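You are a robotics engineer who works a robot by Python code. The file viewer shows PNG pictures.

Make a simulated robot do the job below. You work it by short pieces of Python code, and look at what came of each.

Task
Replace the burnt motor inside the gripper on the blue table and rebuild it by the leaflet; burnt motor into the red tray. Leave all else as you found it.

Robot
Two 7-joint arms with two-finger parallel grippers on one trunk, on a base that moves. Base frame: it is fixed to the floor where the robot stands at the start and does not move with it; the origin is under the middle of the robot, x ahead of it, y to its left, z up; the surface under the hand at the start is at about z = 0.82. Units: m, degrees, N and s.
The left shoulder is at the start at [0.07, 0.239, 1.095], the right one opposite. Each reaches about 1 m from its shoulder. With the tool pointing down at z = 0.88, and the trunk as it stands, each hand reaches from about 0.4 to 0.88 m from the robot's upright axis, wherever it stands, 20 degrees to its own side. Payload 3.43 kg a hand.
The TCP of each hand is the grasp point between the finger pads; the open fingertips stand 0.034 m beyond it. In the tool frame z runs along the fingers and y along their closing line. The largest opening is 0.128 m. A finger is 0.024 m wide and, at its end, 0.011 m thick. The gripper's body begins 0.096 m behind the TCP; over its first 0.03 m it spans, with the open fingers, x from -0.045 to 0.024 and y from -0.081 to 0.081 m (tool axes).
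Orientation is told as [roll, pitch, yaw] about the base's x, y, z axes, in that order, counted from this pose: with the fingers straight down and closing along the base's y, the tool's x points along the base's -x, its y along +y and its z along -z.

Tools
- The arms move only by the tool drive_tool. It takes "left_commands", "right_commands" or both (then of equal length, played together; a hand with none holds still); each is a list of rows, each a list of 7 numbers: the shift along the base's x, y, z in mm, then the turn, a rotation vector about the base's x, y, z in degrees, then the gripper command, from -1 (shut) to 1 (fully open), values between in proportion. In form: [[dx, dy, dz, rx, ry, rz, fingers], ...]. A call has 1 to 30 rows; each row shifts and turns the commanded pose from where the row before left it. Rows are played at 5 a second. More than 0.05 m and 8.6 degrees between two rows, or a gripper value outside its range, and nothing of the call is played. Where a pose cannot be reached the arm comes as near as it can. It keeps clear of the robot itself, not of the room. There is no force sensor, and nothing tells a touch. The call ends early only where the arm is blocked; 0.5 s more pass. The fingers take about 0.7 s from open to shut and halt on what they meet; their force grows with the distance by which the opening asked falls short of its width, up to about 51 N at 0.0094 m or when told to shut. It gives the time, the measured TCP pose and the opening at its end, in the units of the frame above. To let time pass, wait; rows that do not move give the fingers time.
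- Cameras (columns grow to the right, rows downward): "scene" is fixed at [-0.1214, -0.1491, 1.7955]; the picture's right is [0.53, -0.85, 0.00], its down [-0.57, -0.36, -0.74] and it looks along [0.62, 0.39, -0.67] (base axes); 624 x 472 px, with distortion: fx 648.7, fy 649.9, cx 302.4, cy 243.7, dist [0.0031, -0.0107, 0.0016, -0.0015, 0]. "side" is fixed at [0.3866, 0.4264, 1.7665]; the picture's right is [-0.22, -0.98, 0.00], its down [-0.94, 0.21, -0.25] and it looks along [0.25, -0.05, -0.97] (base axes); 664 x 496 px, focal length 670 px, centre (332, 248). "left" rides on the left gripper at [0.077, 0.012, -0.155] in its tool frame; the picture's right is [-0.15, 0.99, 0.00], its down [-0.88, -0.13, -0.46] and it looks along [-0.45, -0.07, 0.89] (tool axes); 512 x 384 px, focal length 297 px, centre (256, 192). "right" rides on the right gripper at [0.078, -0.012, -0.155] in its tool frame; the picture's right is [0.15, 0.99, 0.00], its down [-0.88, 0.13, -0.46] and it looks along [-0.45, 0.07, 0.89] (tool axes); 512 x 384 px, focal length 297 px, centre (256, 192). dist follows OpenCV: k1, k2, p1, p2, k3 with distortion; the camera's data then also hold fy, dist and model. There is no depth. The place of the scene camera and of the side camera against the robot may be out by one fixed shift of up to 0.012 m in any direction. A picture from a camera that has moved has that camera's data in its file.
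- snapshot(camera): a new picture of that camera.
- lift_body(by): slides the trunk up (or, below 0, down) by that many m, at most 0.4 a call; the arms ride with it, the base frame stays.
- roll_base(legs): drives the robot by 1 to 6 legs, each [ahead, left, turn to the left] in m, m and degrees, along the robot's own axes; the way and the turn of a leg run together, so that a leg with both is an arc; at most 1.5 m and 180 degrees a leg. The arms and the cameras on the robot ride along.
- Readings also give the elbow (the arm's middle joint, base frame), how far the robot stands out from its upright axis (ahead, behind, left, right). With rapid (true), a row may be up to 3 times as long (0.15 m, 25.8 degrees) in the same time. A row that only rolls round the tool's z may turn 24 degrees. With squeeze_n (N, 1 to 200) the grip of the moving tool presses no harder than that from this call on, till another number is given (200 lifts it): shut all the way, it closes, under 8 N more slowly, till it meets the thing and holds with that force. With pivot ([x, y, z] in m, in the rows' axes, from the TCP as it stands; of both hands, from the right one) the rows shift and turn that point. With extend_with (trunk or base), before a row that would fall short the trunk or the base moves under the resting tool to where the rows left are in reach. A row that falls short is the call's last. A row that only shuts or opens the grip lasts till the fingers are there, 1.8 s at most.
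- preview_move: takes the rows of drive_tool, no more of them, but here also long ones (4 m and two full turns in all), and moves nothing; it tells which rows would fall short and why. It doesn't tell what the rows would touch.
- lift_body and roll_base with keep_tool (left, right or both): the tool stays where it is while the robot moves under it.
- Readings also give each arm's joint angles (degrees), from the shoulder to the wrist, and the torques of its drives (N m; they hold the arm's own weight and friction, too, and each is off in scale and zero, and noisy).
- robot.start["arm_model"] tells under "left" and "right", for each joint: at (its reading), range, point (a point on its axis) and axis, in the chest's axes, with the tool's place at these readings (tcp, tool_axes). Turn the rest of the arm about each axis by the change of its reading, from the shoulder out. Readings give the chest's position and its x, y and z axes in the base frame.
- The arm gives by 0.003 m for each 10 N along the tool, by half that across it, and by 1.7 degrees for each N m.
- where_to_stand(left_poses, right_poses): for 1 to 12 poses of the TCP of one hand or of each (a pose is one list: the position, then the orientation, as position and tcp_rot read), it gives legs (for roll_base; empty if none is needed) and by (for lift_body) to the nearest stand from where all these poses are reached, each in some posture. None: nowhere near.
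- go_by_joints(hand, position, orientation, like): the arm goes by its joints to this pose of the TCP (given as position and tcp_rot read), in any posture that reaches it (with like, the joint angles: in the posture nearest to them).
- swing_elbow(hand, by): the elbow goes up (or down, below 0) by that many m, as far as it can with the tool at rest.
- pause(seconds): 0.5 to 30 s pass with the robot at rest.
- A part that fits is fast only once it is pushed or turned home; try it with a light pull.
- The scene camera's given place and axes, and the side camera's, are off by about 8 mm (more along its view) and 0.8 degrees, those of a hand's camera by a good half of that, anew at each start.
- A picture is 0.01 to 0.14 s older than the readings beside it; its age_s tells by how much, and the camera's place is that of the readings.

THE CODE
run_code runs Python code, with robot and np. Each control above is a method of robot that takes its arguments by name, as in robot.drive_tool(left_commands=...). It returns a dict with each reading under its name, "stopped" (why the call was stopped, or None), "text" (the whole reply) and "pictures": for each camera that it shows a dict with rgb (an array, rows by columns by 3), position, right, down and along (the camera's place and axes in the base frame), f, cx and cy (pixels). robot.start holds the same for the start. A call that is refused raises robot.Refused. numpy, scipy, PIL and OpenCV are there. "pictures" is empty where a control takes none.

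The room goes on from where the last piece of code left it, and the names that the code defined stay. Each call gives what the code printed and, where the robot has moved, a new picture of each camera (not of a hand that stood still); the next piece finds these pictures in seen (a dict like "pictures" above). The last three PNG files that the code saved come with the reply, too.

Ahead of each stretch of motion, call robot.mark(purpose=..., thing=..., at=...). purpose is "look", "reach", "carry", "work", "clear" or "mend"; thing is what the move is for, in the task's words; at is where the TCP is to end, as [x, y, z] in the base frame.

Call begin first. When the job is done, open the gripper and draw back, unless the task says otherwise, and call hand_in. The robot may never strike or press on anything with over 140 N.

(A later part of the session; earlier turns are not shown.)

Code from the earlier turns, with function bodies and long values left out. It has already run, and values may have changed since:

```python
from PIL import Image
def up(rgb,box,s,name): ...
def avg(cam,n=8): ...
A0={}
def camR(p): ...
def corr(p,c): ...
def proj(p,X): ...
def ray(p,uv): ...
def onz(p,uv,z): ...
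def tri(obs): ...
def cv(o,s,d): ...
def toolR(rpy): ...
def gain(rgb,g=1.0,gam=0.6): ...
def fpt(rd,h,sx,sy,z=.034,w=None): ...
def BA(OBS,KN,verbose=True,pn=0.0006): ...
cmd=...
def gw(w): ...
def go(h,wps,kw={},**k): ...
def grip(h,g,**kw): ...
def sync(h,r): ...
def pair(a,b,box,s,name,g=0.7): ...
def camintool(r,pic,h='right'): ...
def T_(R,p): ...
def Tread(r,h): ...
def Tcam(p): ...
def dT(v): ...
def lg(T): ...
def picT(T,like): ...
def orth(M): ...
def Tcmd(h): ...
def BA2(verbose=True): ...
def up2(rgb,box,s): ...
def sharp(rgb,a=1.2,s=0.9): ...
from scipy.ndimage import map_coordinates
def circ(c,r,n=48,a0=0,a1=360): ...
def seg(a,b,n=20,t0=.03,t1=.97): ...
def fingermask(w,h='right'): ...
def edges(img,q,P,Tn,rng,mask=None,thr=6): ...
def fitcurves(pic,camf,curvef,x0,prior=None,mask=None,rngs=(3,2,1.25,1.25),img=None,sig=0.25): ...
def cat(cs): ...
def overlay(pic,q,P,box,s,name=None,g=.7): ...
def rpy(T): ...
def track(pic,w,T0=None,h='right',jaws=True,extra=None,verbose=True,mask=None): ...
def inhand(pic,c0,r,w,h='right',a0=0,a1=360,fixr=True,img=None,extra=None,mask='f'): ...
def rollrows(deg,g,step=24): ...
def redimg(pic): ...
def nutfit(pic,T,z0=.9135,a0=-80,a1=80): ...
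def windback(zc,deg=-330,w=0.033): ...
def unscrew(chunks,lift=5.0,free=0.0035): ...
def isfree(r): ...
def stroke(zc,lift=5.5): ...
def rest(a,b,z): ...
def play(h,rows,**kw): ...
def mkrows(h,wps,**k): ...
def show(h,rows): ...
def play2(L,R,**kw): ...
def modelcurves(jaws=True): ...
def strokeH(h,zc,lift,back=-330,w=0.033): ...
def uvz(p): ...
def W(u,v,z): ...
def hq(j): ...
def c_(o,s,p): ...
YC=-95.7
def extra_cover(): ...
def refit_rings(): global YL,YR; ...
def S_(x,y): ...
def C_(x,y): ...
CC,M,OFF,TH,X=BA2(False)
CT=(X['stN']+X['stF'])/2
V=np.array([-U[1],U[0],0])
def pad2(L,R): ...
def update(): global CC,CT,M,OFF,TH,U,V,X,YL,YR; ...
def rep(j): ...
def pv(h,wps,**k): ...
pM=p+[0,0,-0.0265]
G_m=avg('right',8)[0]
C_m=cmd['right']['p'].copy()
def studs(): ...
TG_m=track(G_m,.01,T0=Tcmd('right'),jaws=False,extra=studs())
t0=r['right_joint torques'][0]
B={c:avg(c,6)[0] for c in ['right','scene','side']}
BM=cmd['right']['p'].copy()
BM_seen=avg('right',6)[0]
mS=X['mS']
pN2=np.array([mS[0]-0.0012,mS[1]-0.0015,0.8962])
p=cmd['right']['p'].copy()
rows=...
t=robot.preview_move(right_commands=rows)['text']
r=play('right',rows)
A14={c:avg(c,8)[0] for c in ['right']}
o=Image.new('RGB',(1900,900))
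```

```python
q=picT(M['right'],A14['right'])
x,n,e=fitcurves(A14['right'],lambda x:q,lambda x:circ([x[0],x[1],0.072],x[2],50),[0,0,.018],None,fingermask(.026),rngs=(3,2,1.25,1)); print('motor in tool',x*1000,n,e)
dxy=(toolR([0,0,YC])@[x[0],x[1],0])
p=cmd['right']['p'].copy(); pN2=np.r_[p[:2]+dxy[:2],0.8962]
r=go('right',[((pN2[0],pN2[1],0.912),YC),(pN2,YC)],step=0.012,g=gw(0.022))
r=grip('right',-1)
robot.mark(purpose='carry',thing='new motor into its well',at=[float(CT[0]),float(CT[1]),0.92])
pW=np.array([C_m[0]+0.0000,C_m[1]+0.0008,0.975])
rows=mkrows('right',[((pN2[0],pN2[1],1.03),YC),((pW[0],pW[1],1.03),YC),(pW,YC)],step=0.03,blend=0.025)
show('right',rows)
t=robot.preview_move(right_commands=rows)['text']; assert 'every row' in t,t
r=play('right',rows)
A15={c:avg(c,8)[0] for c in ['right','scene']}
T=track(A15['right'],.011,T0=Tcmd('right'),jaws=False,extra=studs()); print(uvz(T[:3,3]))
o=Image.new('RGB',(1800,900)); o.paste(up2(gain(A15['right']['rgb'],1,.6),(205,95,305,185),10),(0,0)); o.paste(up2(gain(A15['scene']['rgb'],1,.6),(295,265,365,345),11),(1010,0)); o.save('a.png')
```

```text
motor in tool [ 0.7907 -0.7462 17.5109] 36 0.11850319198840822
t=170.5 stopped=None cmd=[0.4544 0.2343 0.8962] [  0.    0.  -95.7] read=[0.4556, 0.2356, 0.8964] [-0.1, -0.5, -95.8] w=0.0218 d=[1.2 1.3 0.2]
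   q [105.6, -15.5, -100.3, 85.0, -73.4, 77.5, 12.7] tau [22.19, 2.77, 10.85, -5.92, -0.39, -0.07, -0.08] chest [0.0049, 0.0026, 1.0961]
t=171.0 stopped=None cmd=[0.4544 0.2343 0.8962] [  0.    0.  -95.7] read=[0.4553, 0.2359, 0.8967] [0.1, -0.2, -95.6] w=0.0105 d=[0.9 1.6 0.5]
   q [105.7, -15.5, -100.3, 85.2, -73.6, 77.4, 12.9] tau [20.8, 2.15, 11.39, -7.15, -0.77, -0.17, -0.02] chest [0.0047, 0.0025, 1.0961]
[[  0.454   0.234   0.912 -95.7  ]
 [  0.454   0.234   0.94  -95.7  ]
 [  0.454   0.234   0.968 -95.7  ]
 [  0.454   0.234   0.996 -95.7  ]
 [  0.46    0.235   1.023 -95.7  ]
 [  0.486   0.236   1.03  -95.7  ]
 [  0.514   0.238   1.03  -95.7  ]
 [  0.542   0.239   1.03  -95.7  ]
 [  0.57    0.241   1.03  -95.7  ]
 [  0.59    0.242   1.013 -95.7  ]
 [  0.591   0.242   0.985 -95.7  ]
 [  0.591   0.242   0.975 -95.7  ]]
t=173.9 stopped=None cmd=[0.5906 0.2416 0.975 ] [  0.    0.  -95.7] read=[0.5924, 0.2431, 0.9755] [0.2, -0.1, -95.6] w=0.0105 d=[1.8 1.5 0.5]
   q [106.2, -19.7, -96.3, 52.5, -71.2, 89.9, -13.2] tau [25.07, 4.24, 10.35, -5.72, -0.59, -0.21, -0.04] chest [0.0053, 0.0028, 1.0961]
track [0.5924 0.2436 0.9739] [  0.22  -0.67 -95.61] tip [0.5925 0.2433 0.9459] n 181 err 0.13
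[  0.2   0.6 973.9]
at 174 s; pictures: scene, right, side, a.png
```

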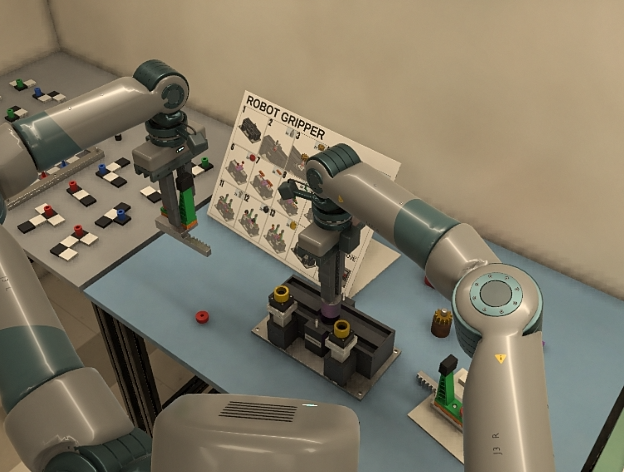

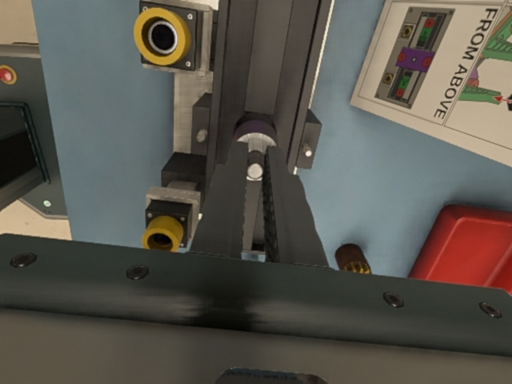

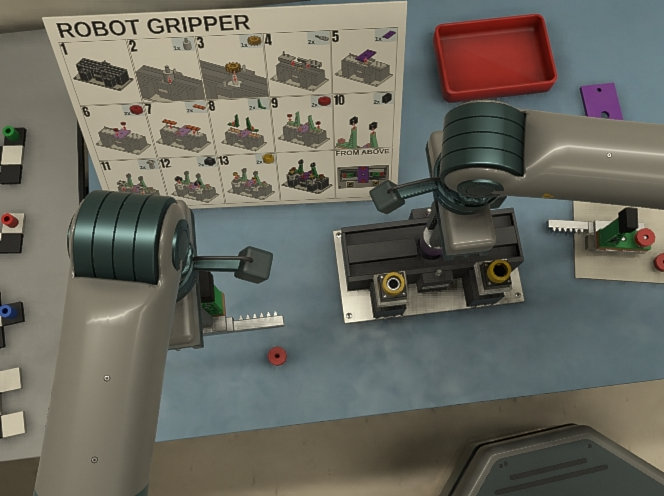

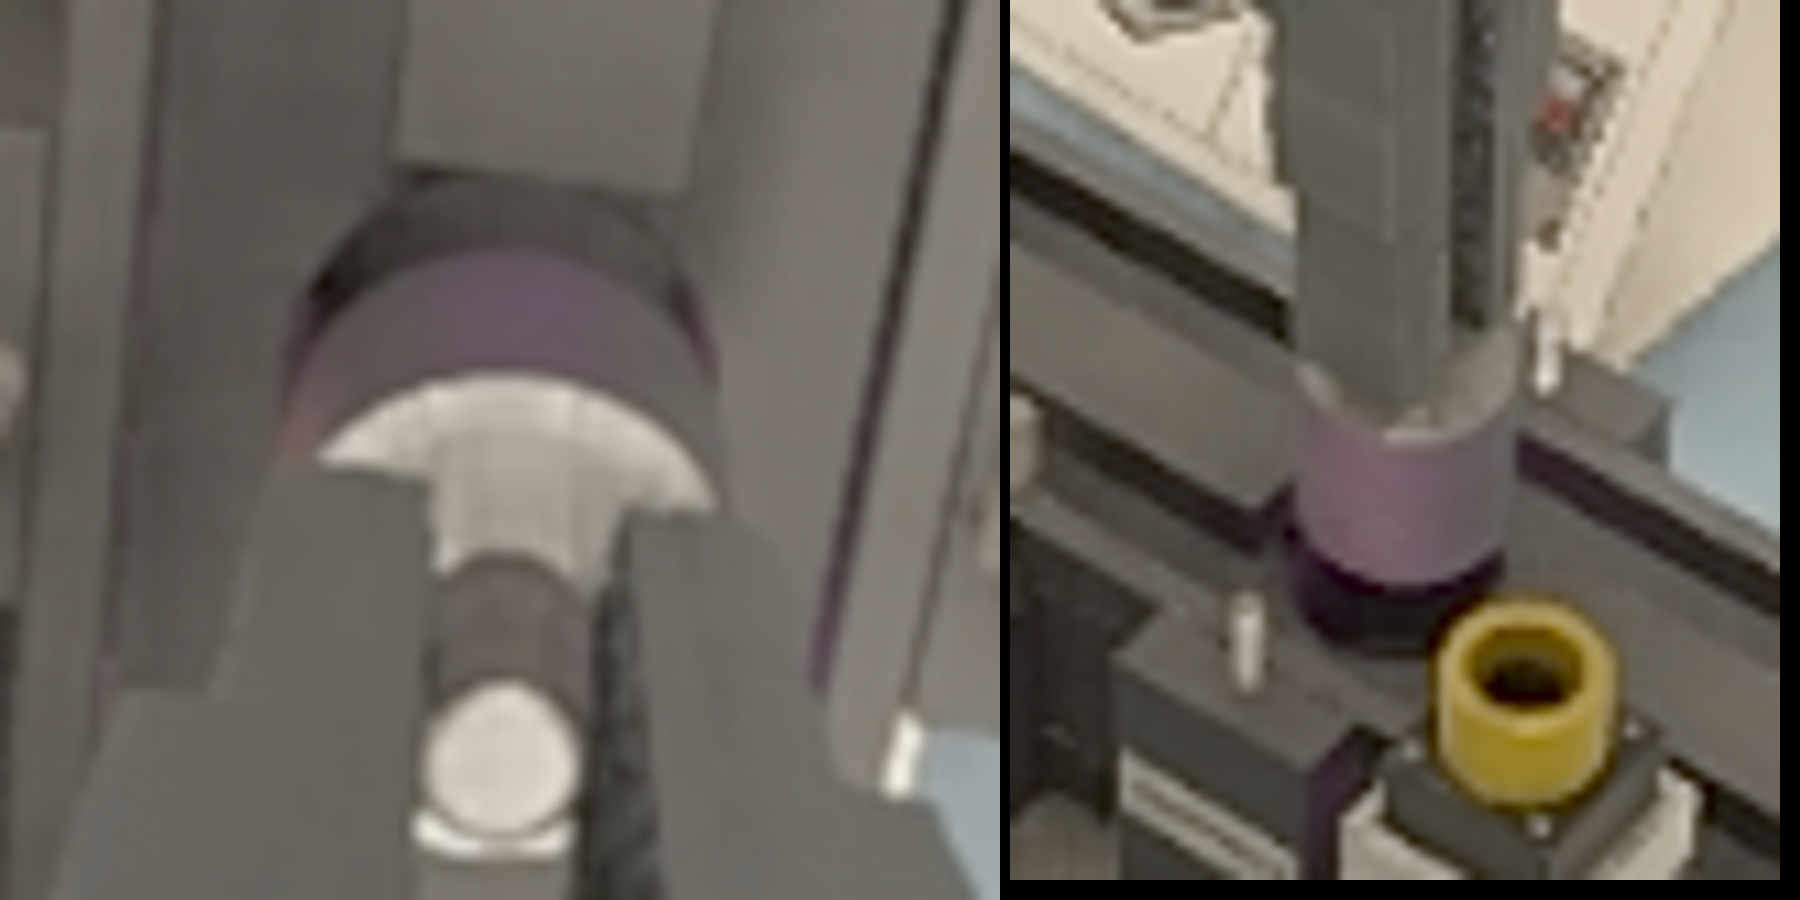

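```python
def arc(pic,z,r,a0=-55,a1=55,x0=(0,0),h='right',rngs=(3,2,1.25,1),n=40,img=None):
    q=picT(M[h],pic)
    x,nn,e=fitcurves(pic,lambda x:q,lambda x:circ([x[0],x[1],z],r,n,a0,a1),x0,lambda x:(x-np.array(x0))/.004,None,rngs=rngs,img=img)
    return x,nn,round(e,2)
# well from the fixed cameras and the last hand view
sq=corr(A0['side'],CC['side']); cq=corr(A0['scene'],CC['scene'])
print('well',uvz(tri([(sq,(395+287/8,200+374/8)),(cq,(295+(966-650)/9,280+337/9))])), np.linalg.norm(onz(sq,(395+177/8,200+374/8),.877)-onz(sq,(395+398/8,200+374/8),.877)))
P=A15['right']; im=gain(P['rgb'],1,.6).astype(float)
for nm,z,rr,a in (('shaft top',0.0182,.0052,180),('top',0.043,.0176,55),('bottom',0.0768,.0176,60),('well',0.0975,.0188,60)):
    x,n,e=arc(P,z,rr,-a,a,img=im); print(nm,np.round(x*1000,2),n,e)
print('burnt in place: top',arc(G_m,0.0513,.0176,-60,60,img=gain(G_m['rgb'],1,.6).astype(float),rngs=(1.5,1,1)),'shaft',arc(G_m,0.0263,.0052,-180,180))
print(np.linalg.inv(T)@np.r_[W(0,0,0.877),1])
```

```text
well [ -0.   -0.  878.8] 0.03735941912104124
shaft top [-1.32 -0.47] 23 0.12
top [-1.19 -0.04] 40 0.12
bottom [-0.62 -0.15] 39 0.11
well [-0.04  0.13] 34 0.24
burnt in place: top (array([0., 0.]), 30, 0.0) shaft (array([0.0004, 0.0008]), 25, 0.17)
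[ 0.0005 -0.0005  0.0969  1.    ]
at 174 s; pictures: none, as the robot has not moved
```

```python
p=cmd['right']['p'].copy(); pW=p+V*0.0011
r=go('right',[((pW[0],pW[1],0.962),YC),((pW[0],pW[1],0.947),YC)],step=0.007); t0=r['right_joint torques'][0]
ok=r['right_position'][2]-cmd['right']['p'][2]<0.0035 and not r['stopped']
if ok:
    r=go('right',[((pW[0],pW[1],0.922),YC)],step=0.007)
    if r['right_position'][2]-cmd['right']['p'][2]<0.0035:
        r=go('right',[((pW[0],pW[1],0.9155),YC)],step=0.0035,ease=False)
A16={c:avg(c,8)[0] for c in ['right','scene']}
T=track(A16['right'],.011,T0=T_(Tcmd('right')[:3,:3],r['right_position']),jaws=False,extra=studs()); print(uvz(T[:3,3]))
P=A16['right']; im=gain(P['rgb'],1,.6).astype(float); print(arc(P,.0182,.0052,-180,180,img=im),arc(P,.043,.0176,img=im))
o=Image.new('RGB',(1500,720)); o.paste(up2(gain(A16['right']['rgb'],1,.6),(205,95,305,185),8),(0,0)); o.paste(up2(gain(A16['scene']['rgb'],1,.6),(295,265,365,345),9),(810,0)); o.save('a.png')
```

```text
t=175.7 stopped=None cmd=[0.5907 0.2427 0.947 ] [  0.    0.  -95.7] read=[0.5938, 0.2436, 0.948] [0.2, -0.1, -95.7] w=0.0105 d=[3.1 0.9 1. ]
   q [104.1, -19.5, -97.6, 53.8, -72.4, 87.9, -12.4] tau [25.12, 3.48, 10.02, -5.55, -0.52, -0.15, -0.01] chest [0.0052, 0.0028, 1.0961]
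t=177.0 stopped=None cmd=[0.5907 0.2427 0.922 ] [  0.    0.  -95.7] read=[0.5928, 0.2443, 0.9225] [0.2, -0.1, -95.6] w=0.0105 d=[2.1 1.6 0.5]
   q [102.1, -19.3, -98.8, 55.0, -73.6, 86.1, -11.7] tau [25.13, 3.14, 9.9, -5.23, -0.52, -0.28, 0.02] chest [0.0049, 0.0015, 1.0972]
t=177.8 stopped=None cmd=[0.5907 0.2427 0.9155] [  0.    0.  -95.7] read=[0.5921, 0.244, 0.9201] [0.2, -0.1, -95.7] w=0.0105 d=[1.4 1.3 4.6]
   q [101.8, -19.5, -99.0, 54.4, -73.7, 86.0, -11.9] tau [19.34, 1.55, 7.41, -4.65, -0.74, 0.03, 0.1] chest [0.004, 0.0023, 1.0962]
track [0.5925 0.2445 0.9197] [  0.21  -0.14 -95.86] tip [0.5926 0.2444 0.8917] n 126 err 0.16
[  0.1   1.5 919.7]
(array([-0.0011,  0.0006]), 25, 0.14) (array([-0.0012,  0.    ]), 33, 0.11)
at 178 s; pictures: scene, right, side, a.png
```

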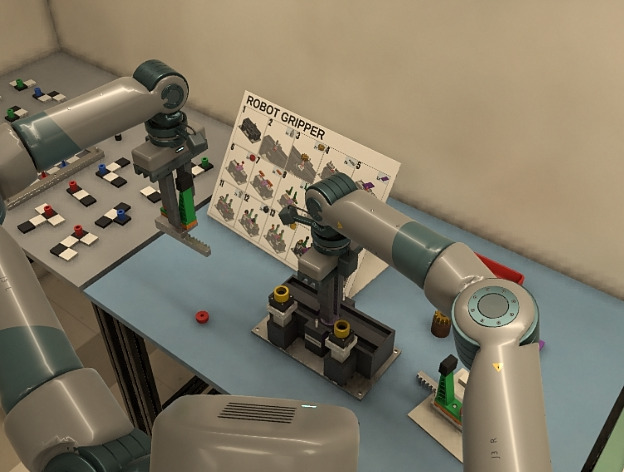

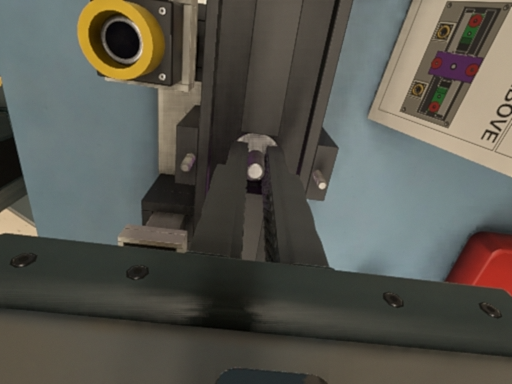

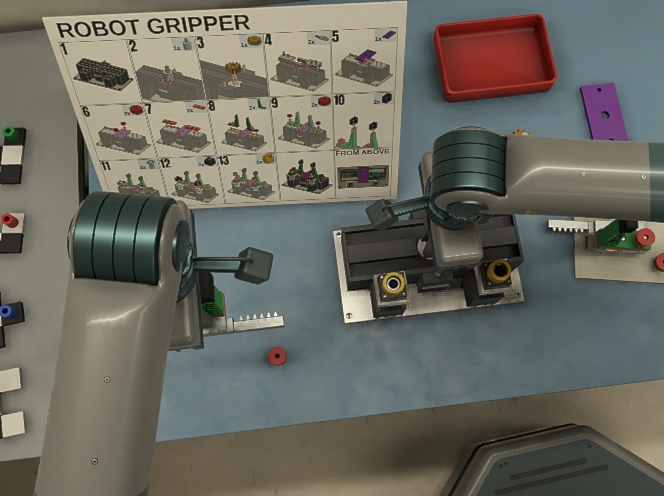

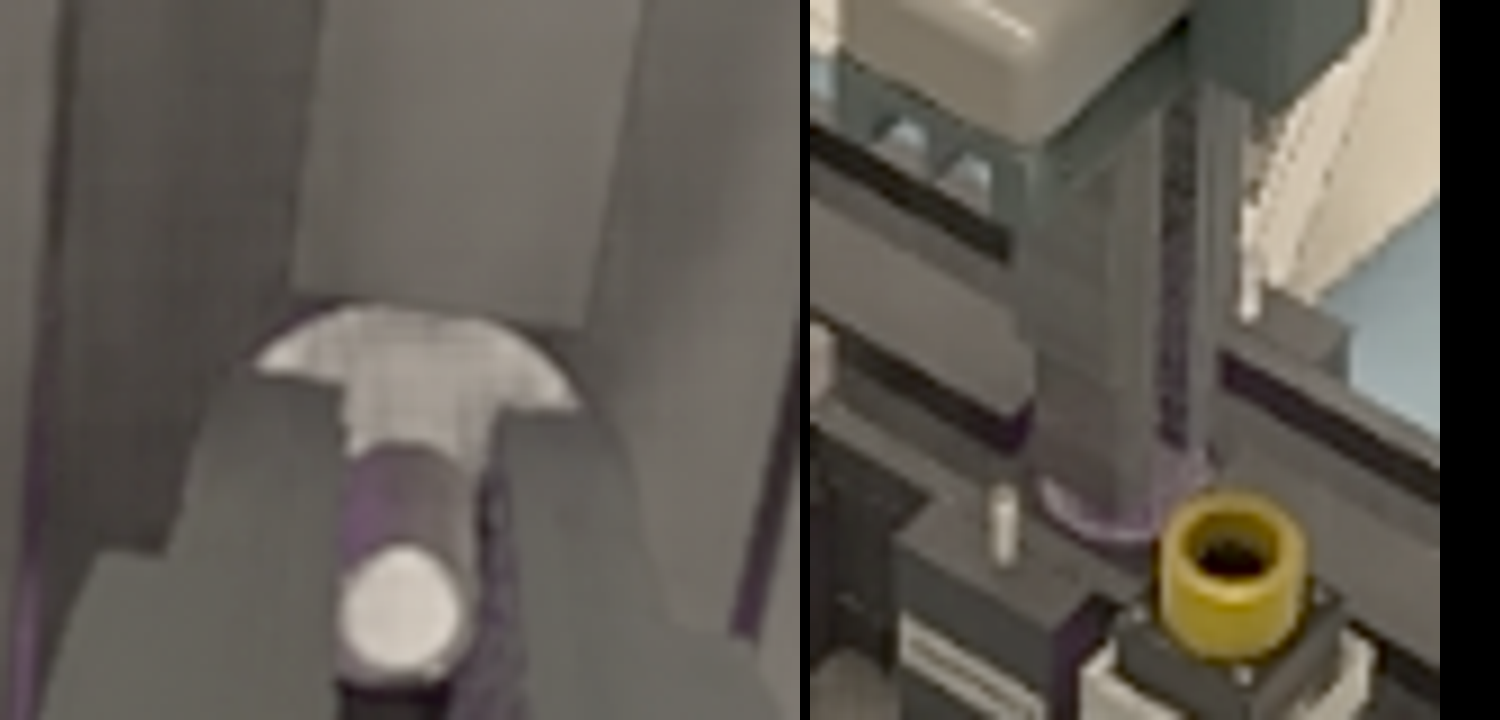

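```python
C_new=cmd['right']['p'].copy()
robot.mark(purpose='clear',thing='new motor in its well',at=[float(C_new[0]),float(C_new[1]),0.99])
r=play('right',[[0,0,4,0,0,0,-1],[0,0,0,0,0,0,gw(0.017)],[0,0,1,0,0,0,gw(0.021)]])
pG=np.array([0.72,0.07,0.8945]); YG=-91.0
robot.mark(purpose='reach',thing='gear on the burnt motor',at=pG.tolist())
p=cmd['right']['p'].copy()
rows=mkrows('right',[((p[0],p[1],0.995),YC),((pG[0],pG[1],0.99),YG),((pG[0],pG[1],0.925),YG)],step=0.035,blend=0.025,g=gw(0.048),gfrac=(0.25,0.7))
t=robot.preview_move(right_commands=rows)['text']; assert 'every row' in t,t
r=play('right',rows)
A17={c:avg(c,8)[0] for c in ['right','side','scene']}
def gearpts(x,z,n=12):
    P=[];Tn=[]
    for k in range(n):
        a=x[2]+k*2*np.pi/n; e=np.array([np.cos(a),np.sin(a),0]); t=np.array([-np.sin(a),np.cos(a),0]); c=np.array([x[0],x[1],z])
        P.append(c+e*.0172); Tn.append(t)
        for s in (1,-1):
            for rr,hw in ((.0160,.00105),(.0145,.0016)):
                P.append(c+e*rr+t*s*hw); Tn.append(e-s*t*0.36)
    return np.array(P),np.array(Tn)
def yel(pic):
    f=pic['rgb'].astype(float); return np.stack([(f[...,1]-f[...,2])*1.5,f[...,1]*.5],-1)
def gearfit(pic,q,x0,z,mask=None,flip=1):
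    best=None
    for a in np.radians(np.arange(-15,15,5)):
        x,n,e=fitcurves(pic,lambda x:q,lambda x:gearpts(x,z),[x0[0],x0[1],a],None,mask,rngs=(1.75,1.25,1,1),img=yel(pic))
        P=gearpts(x,z)[0]; c=np.array([x[0],x[1],z]); a_=x[2]+np.arange(12)*np.pi/6
        pin=proj(q,c+np.c_[np.cos(a_),np.sin(a_),0*a_]*.0152)-.5; pout=proj(q,c+np.c_[np.cos(a_+np.pi/12),np.sin(a_+np.pi/12),0*a_]*.0152)-.5
        Y=yel(pic)[...,0]; sc=map_coordinates(Y,pin.T[::-1],order=1).mean()-map_coordinates(Y,pout.T[::-1],order=1).mean()
        if best is None or sc>best[0]: best=(sc,x,n,e)
    x=best[1]; x[2]=(x[2]+np.pi/12)%(np.pi/6)-np.pi/12
    return x,best[2],round(best[3],2),round(best[0])
q=picT(M['right'],A17['right']); zg=0.9255-0.8665
x,n,e,sc=gearfit(A17['right'],q,(0,0),zg,fingermask(.048)); print(x[:2]*1000,np.degrees(x[2]),n,e,sc)
o=Image.new('RGB',(1900,800)); o.paste(Image.fromarray(overlay(A17['right'],q,gearpts(x,zg)[0],(215,105,295,185),10)),(0,0)); o.paste(up2(gain(A17['scene']['rgb'],1,.6),(295,280,365,350),8),(810,0)); o.paste(up2(gain(A17['side']['rgb'],1,.7),(400,205,465,285),8),(1380,0)); o.save('a.png')
```

```text
t=179.1 stopped=None cmd=[0.5907 0.2427 0.9205] [  0.    0.  -95.7] read=[0.5916, 0.2444, 0.9204] [0.0, -0.4, -95.7] w=0.0208 d=[ 0.9  1.7 -0.1]
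   q [101.9, -19.6, -98.9, 54.3, -73.6, 86.3, -11.9] tau [26.2, 2.36, 9.32, -5.32, -0.41, -0.08, 0.09] chest [0.0045, 0.0021, 1.0958]
t=181.8 stopped=None cmd=[0.72  0.07  0.925] [  0.   0. -91.] read=[0.7217, 0.072, 0.9268] [0.0, -0.1, -91.2] w=0.0478 d=[1.7 2.  1.8]
   q [100.4, -4.1, -100.1, 50.2, -75.4, 88.3, -35.8] tau [27.72, -0.36, 9.17, -5.05, -0.58, -0.17, -0.03] chest [0.0055, 0.001, 1.0947]
[-0.9513  0.1215] -1.952001734259239 55 0.13 103
at 182 s; pictures: scene, right, side, a.png
```

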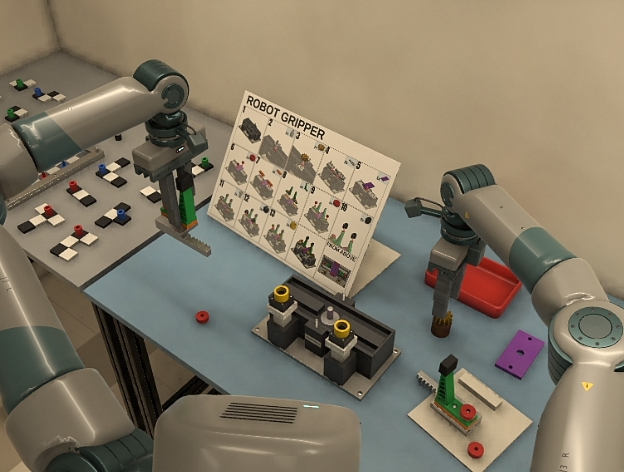

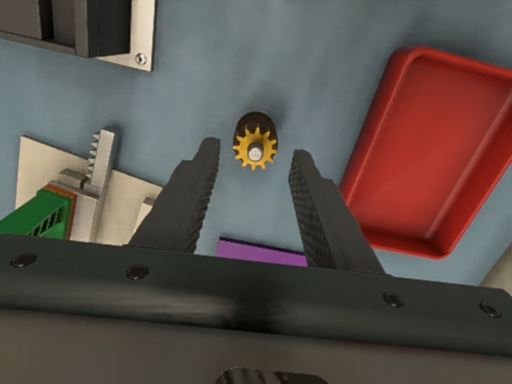

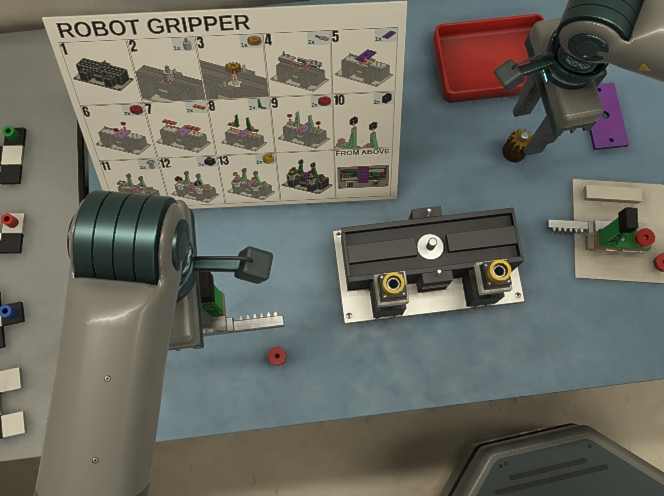

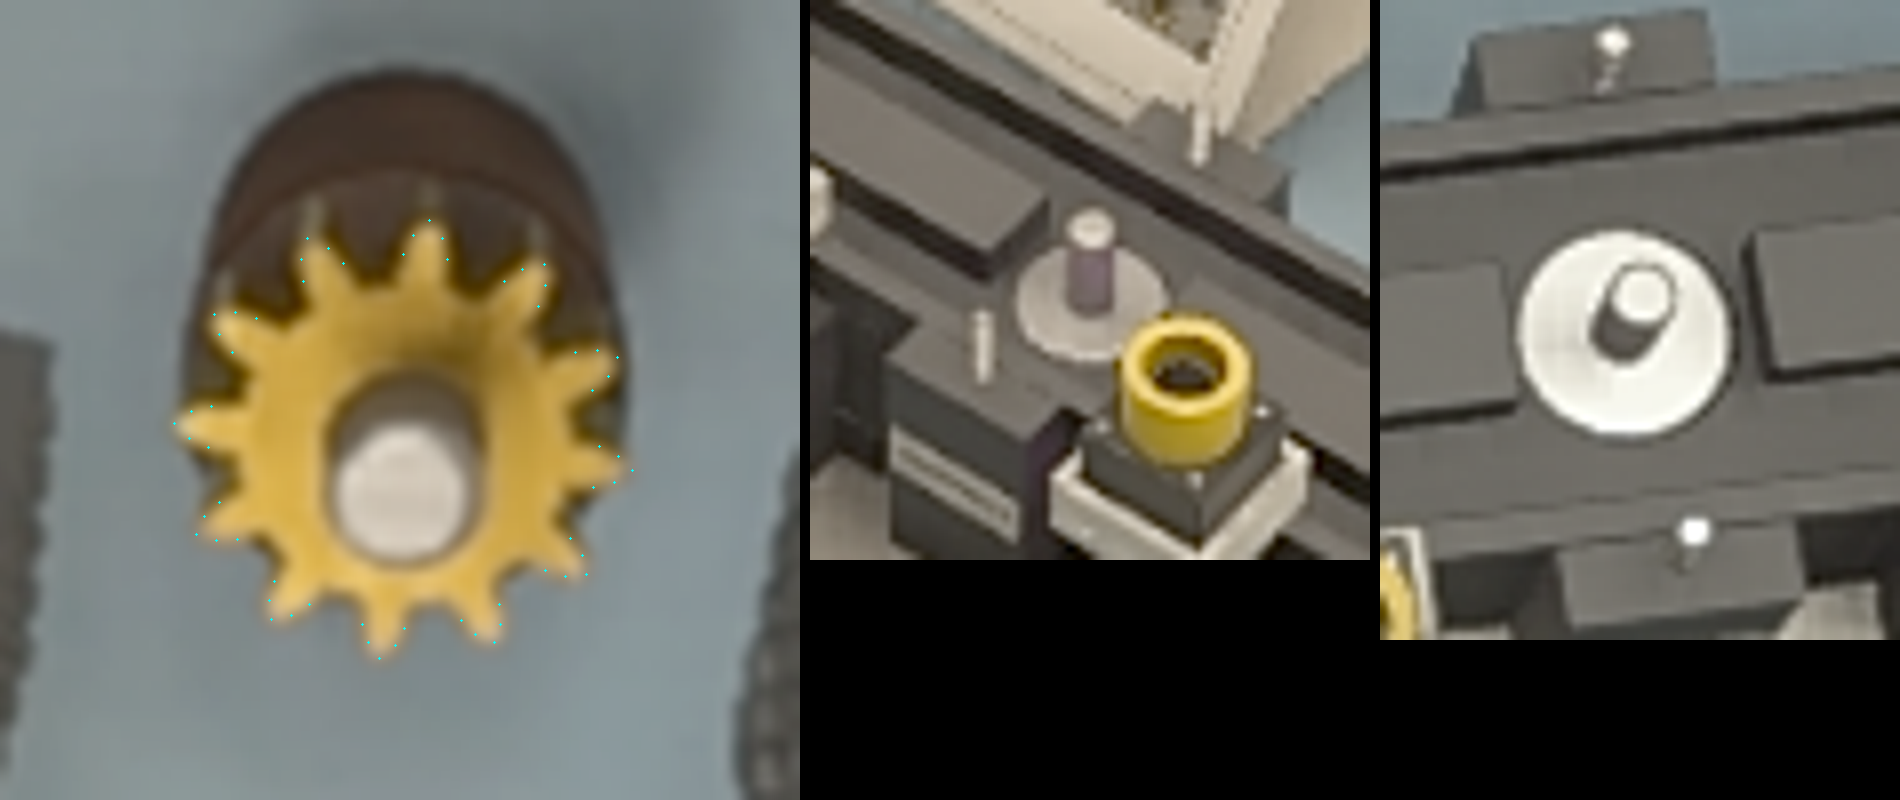

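```python
YG=-89.2; p=cmd['right']['p'].copy(); dxy=toolR([0,0,YG])@[x[0],x[1],0]; pG=np.r_[p[:2]+dxy[:2],0.8948]
r=go('right',[((pG[0],pG[1],0.91),YG),(pG,YG)],step=0.012,g=gw(0.042))
r=grip('right',-1)
robot.mark(purpose='carry',thing='gear onto the new motor',at=[float(CT[0]),float(CT[1]),0.919])
r=go('right',[(pG+[0,0,0.034],YG)],step=0.008)
A18={c:avg(c,8)[0] for c in ['right','scene']}
q=picT(M['right'],A18['right']); zg=0.029
x,n,e,sc=gearfit(A18['right'],q,(0,0),zg,fingermask(r['right_gripper_width'])); print(x[:2]*1000,np.degrees(x[2]),n,e,sc)
o=Image.new('RGB',(1400,720)); o.paste(Image.fromarray(overlay(A18['right'],q,gearpts(x,zg)[0],(215,115,295,195),9)),(0,0)); o.paste(up2(gain(A18['scene']['rgb'],1,.6),(415,275,475,345),10),(750,0)); o.save('a.png')
```

```text
t=183.4 stopped=None cmd=[0.7201 0.0691 0.8948] [  0.    0.  -89.2] read=[0.7224, 0.0703, 0.8952] [-0.2, -0.3, -89.2] w=0.0415 d=[2.3 1.2 0.4]
   q [98.0, -4.1, -100.9, 50.6, -76.7, 86.4, -37.5] tau [30.1, 0.36, 8.94, -5.12, -0.23, -0.19, 0.09] chest [0.0055, 0.0011, 1.0947]
t=184.3 stopped=None cmd=[0.7201 0.0691 0.8948] [  0.    0.  -89.2] read=[0.7229, 0.0702, 0.8962] [0.1, -0.2, -89.3] w=0.0327 d=[2.8 1.1 1.4]
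   q [98.1, -3.7, -100.9, 51.4, -76.9, 86.1, -37.1] tau [28.34, -0.04, 9.86, -3.58, -0.57, -0.15, 0.07] chest [0.0055, 0.0011, 1.0947]
t=185.9 stopped=None cmd=[0.7201 0.0691 0.9288] [  0.    0.  -89.2] read=[0.7222, 0.0706, 0.9283] [0.1, -0.2, -89.3] w=0.0327 d=[ 2.1  1.5 -0.5]
   q [100.4, -4.0, -99.7, 50.3, -75.7, 88.6, -37.7] tau [29.21, 0.13, 9.45, -5.97, -0.42, -0.03, 0.02] chest [0.0054, 0.0011, 1.0947]
[-0.3119 -0.0001] -0.6572600993833353 37 0.24 102
at 186 s; pictures: scene, right, side, a.png
```

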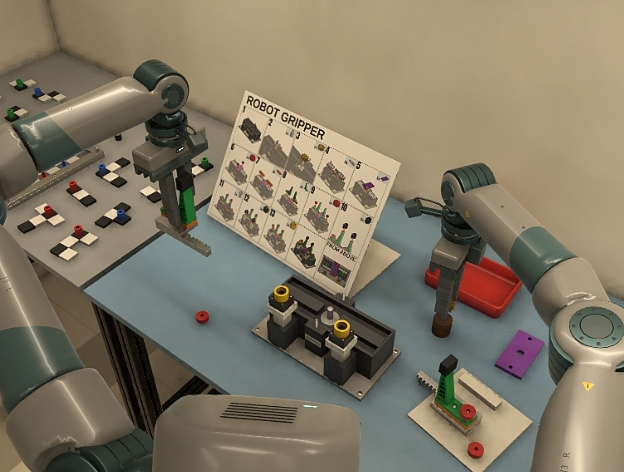

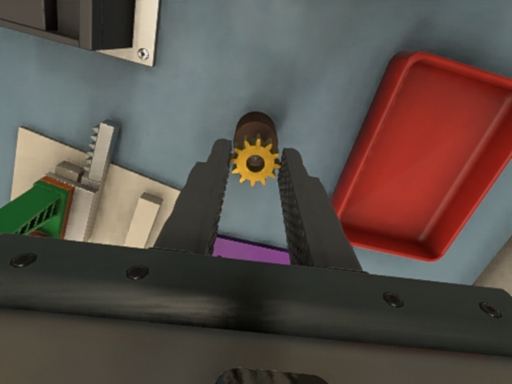

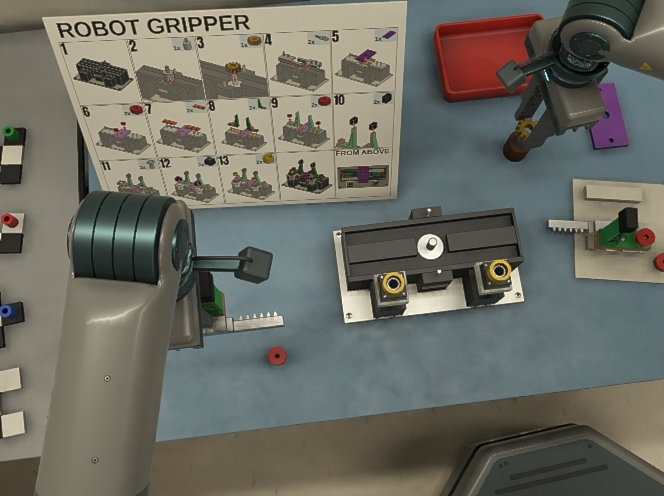

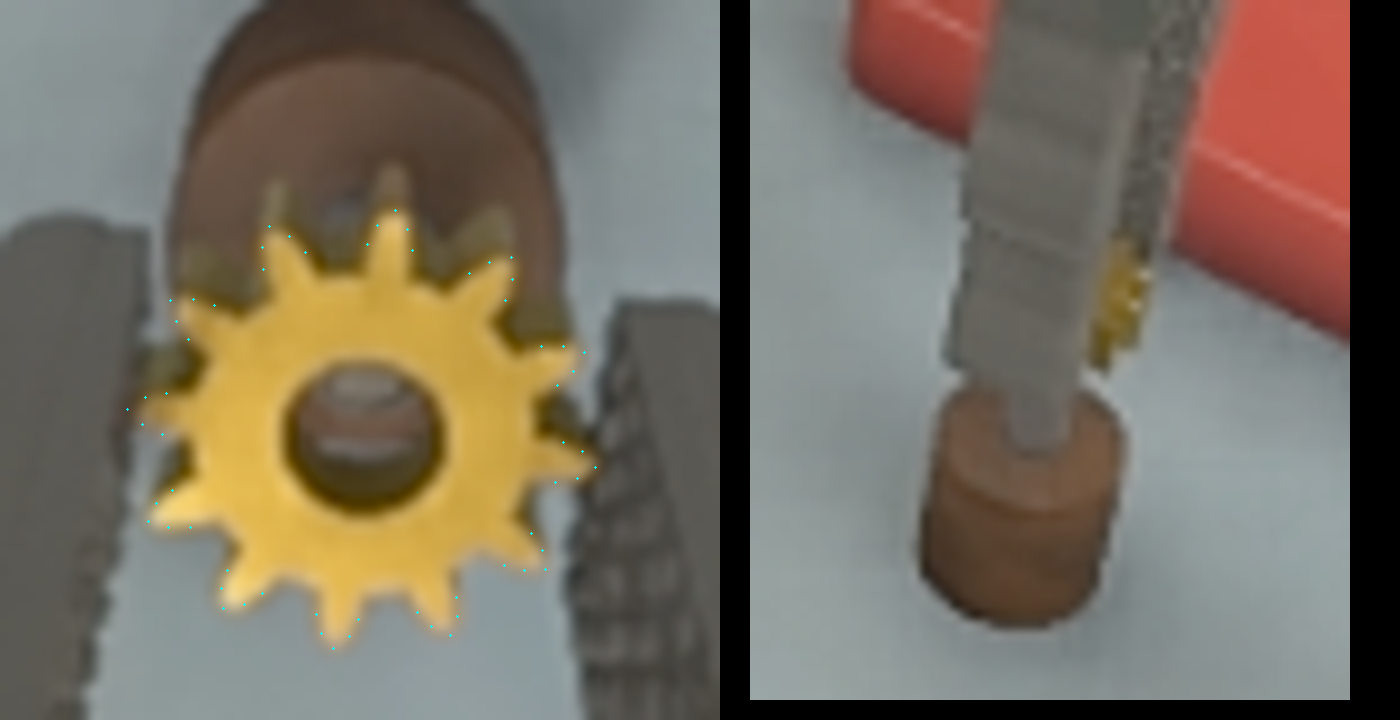

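```python
sq=corr(A0['side'],CC['side']); cq=corr(A0['scene'],CC['scene'])
S17=A17['side']
xs,n,e=fitcurves(S17,lambda x:sq,lambda x:circ([x[0],x[1],0.8772],x[2],40),[CT[0],CT[1],.0176],None,None,rngs=(2,1.25,1)); print('motor top',uvz(np.r_[xs[:2],.877]),xs[2],n,e)
print('shaft',uvz(tri([(sq,(400+264/8,205+293/8)),(cq,(295+280/8,280+228/8))])))
pG2=np.array([C_m[0]+0.0001,C_m[1]+0.0013,0.951])
p=cmd['right']['p'].copy()
rows=mkrows('right',[((p[0],p[1],0.985),YG),((pG2[0],pG2[1],0.995),YC),(pG2,YC)],step=0.03,blend=0.025)
t=robot.preview_move(right_commands=rows)['text']; assert 'every row' in t,t
r=play('right',rows)
A19={c:avg(c,10)[0] for c in ['right','scene']}
T=track(A19['right'],.033,T0=Tcmd('right'),jaws=False,extra=studs()); print(uvz(T[:3,3]))
P=A19['right']; im=gain(P['rgb'],1,.7).astype(float); q=picT(M['right'],P)
zt=T[2,3]+0.0005-0.8772
xm=arc(P,zt,.0176,-65,65,img=im); print('motor top',xm)
xg,n,e,sc=gearfit(P,q,(0,0),0.029,fingermask(.033)); print('gear',xg[:2]*1000,np.degrees(xg[2]),n,e, 'hole',arc(P,.029,.0059,-180,180,img=yel(P),rngs=(1.5,1,1)))
print('pred',np.linalg.inv(T)@np.r_[xs[:2],.902,1])
o=Image.new('RGB',(1500,800)); o.paste(Image.fromarray(overlay(P,q,np.vstack([circ([*xm[0],zt],.0176)[0],circ([*xm[0],zt-.025],.005,24)[0]]),(215,110,295,190),10)),(0,0)); o.paste(up2(gain(A19['scene']['rgb'],1,.6),(300,275,360,345),11),(820,0)); o.save('a.png')
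```

```text
motor top [  0.4   0.3 877. ] 0.017600512845536338 40 0.11762091344042888
shaft [  0.3   0.6 902.6]
t=188.8 stopped=None cmd=[0.5907 0.2421 0.951 ] [  0.    0.  -95.7] read=[0.5931, 0.2454, 0.9514] [-0.2, 0.1, -95.7] w=0.0327 d=[2.4 3.3 0.4]
   q [104.8, -19.8, -98.1, 52.8, -70.9, 87.9, -13.4] tau [23.06, 1.77, 8.61, -6.25, -0.52, -0.39, 0.16] chest [0.0038, 0.0017, 1.0956]
track [0.5932 0.2455 0.9509] [ -0.38   0.03 -95.36] tip [0.593  0.2455 0.9229] n 117 err 0.15
[  0.7   2.5 950.9]
motor top (array([-0.0019,  0.0002]), 40, 0.11)
gear [-0.3058  0.0131] -0.7365703988049995 40 0.16 hole (array([-0.0002,  0.    ]), 39, 0.28)
pred [-0.0022 -0.      0.0489  1.    ]
at 189 s; pictures: scene, right, side, a.png
```

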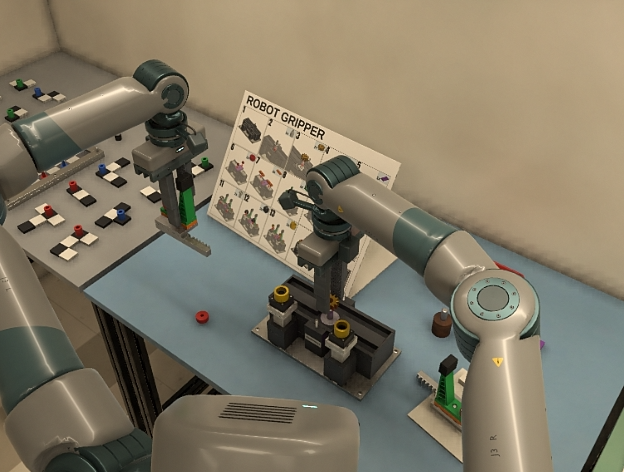

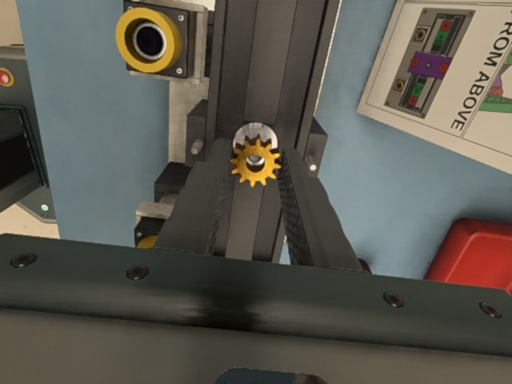

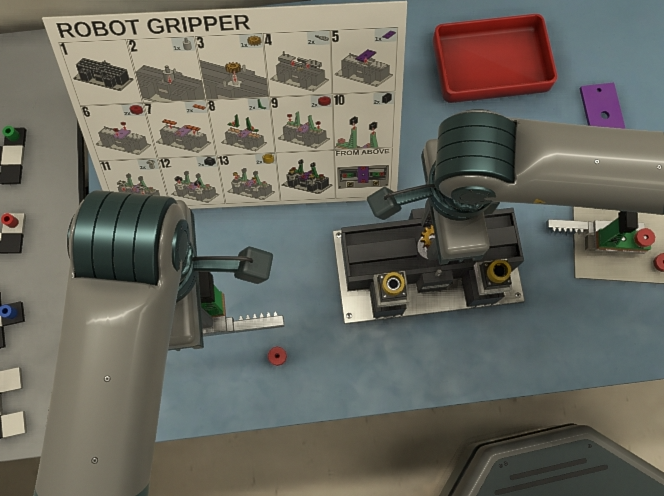

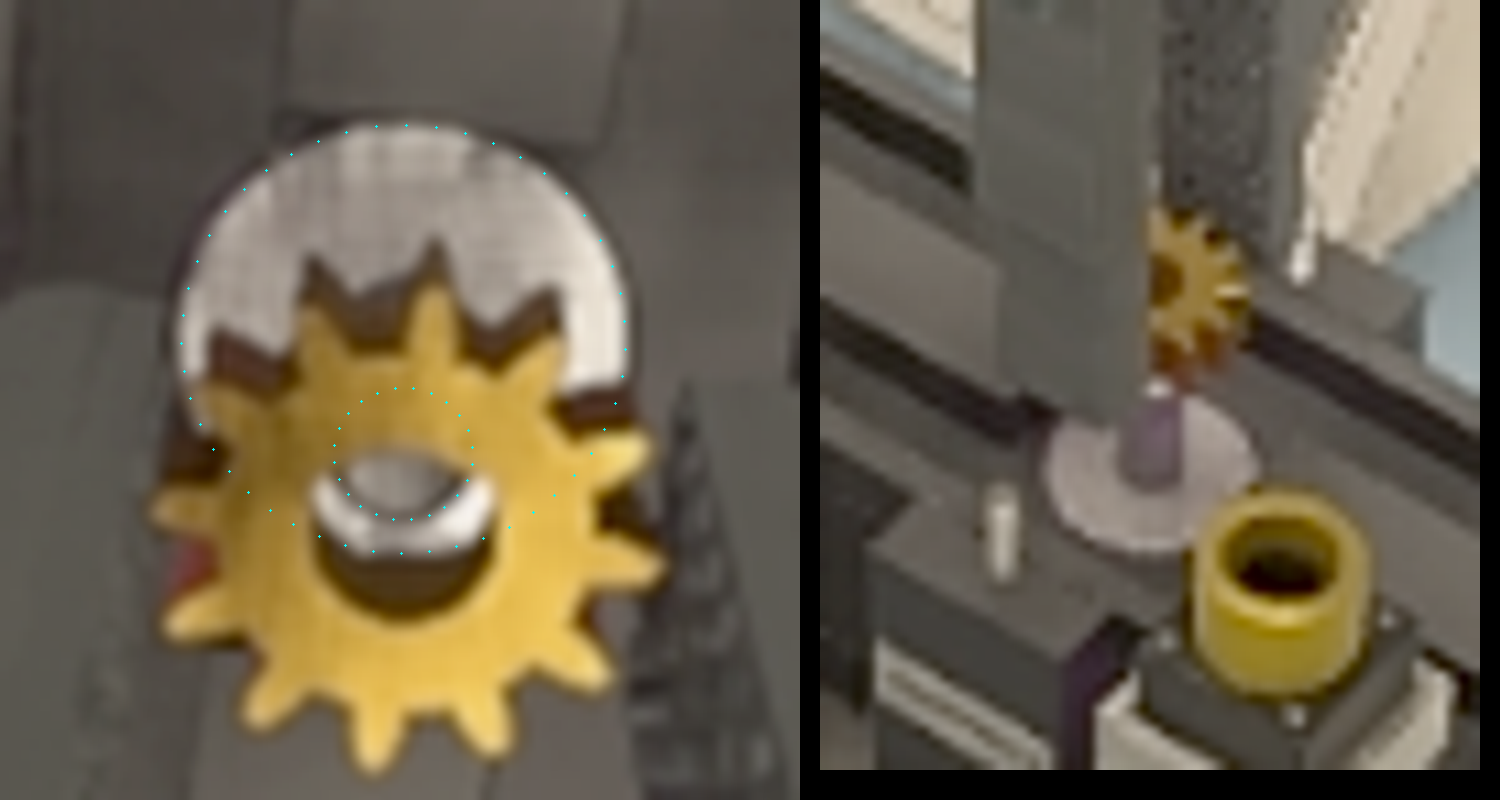

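```python
p=cmd['right']['p'].copy()
r=go('right',[(p-V*0.0011+[0,0,-0.0055],YC)],step=0.003,ease=False)
def gmeas():
    P=avg('right',8)[0]; T=track(P,.033,T0=Tcmd('right'),jaws=False,extra=studs(),verbose=False)
    im=gain(P['rgb'],1,.7).astype(float); zt=T[2,3]+0.0005-0.8772
    xm=arc(P,zt,.0176,-65,65,img=im); pr=(np.linalg.inv(T)@np.r_[xs[:2],.902,1])[:2]
    print(uvz(T[:3,3]),'motor top',xm,'pred',pr*1000); return P,(xm[0]+pr)/2
P,e=gmeas(); e=e-np.array([-0.00025,0]); print(e*1000)
dxy=toolR([0,0,YC])@[e[0],e[1],0]
p=cmd['right']['p'].copy()
if np.linalg.norm(e)<0.0012:
    r=go('right',[(p+dxy*0.7+[0,0,-0.003],YC),(p+dxy*0.7+[0,0,-0.013],YC)],step=0.003,ease=False,blend=0.001)
    if r['right_position'][2]-cmd['right']['p'][2]<0.0035:
        r=go('right',[(np.r_[cmd['right']['p'][:2],0.9165],YC)],step=0.005)
A20={c:avg(c,8)[0] for c in ['right','scene']}
T=track(A20['right'],.033,T0=T_(Tcmd('right')[:3,:3],r['right_position']),jaws=False,extra=studs()); print(uvz(T[:3,3]))
o=Image.new('RGB',(1400,720)); o.paste(up2(gain(A20['right']['rgb'],1,.7),(205,115,305,205),8),(0,0)); o.paste(up2(gain(A20['scene']['rgb'],1,.6),(300,275,360,345),10),(800,0)); o.save('a.png')
```

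```text
t=189.5 stopped=None cmd=[0.5906 0.241  0.9455] [  0.    0.  -95.7] read=[0.5924, 0.242, 0.9457] [-0.3, 0.1, -95.7] w=0.0327 d=[1.8 1.  0.2]
   q [104.4, -19.3, -98.4, 53.8, -71.2, 87.4, -13.0] tau [23.68, 3.16, 9.43, -5.68, -0.51, -0.16, 0.01] chest [0.004, 0.0016, 1.0956]
[  0.7   0.1 945. ] motor top (array([0.0005, 0.0001]), 40, 0.0) pred [ 0.3523 -0.1071]
[ 0.6879 -0.0007]
t=191.1 stopped=None cmd=[0.5907 0.2415 0.9325] [  0.    0.  -95.7] read=[0.5927, 0.2424, 0.9337] [-0.2, 0.0, -95.7] w=0.0327 d=[2.  0.9 1.2]
   q [103.5, -19.5, -99.0, 54.0, -71.7, 86.6, -12.7] tau [24.16, 2.63, 9.8, -5.83, -0.3, -0.26, 0.13] chest [0.004, 0.0016, 1.0956]
t=192.4 stopped=None cmd=[0.5907 0.2415 0.9165] [  0.    0.  -95.7] read=[0.5935, 0.2431, 0.9184] [-0.3, 0.0, -95.7] w=0.0327 d=[2.8 1.6 1.9]
   q [102.3, -19.3, -99.7, 54.8, -72.4, 85.5, -12.3] tau [22.7, 1.46, 9.43, -5.22, -0.47, -0.45, -0.02] chest [0.0036, 0.0015, 1.0956]
track [0.5921 0.2431 0.9183] [ -0.36   0.14 -95.63] tip [0.592  0.2432 0.8903] n 93 err 0.14
[ -0.    0.  918.3]
at 192 s; pictures: scene, right, side, a.png
```

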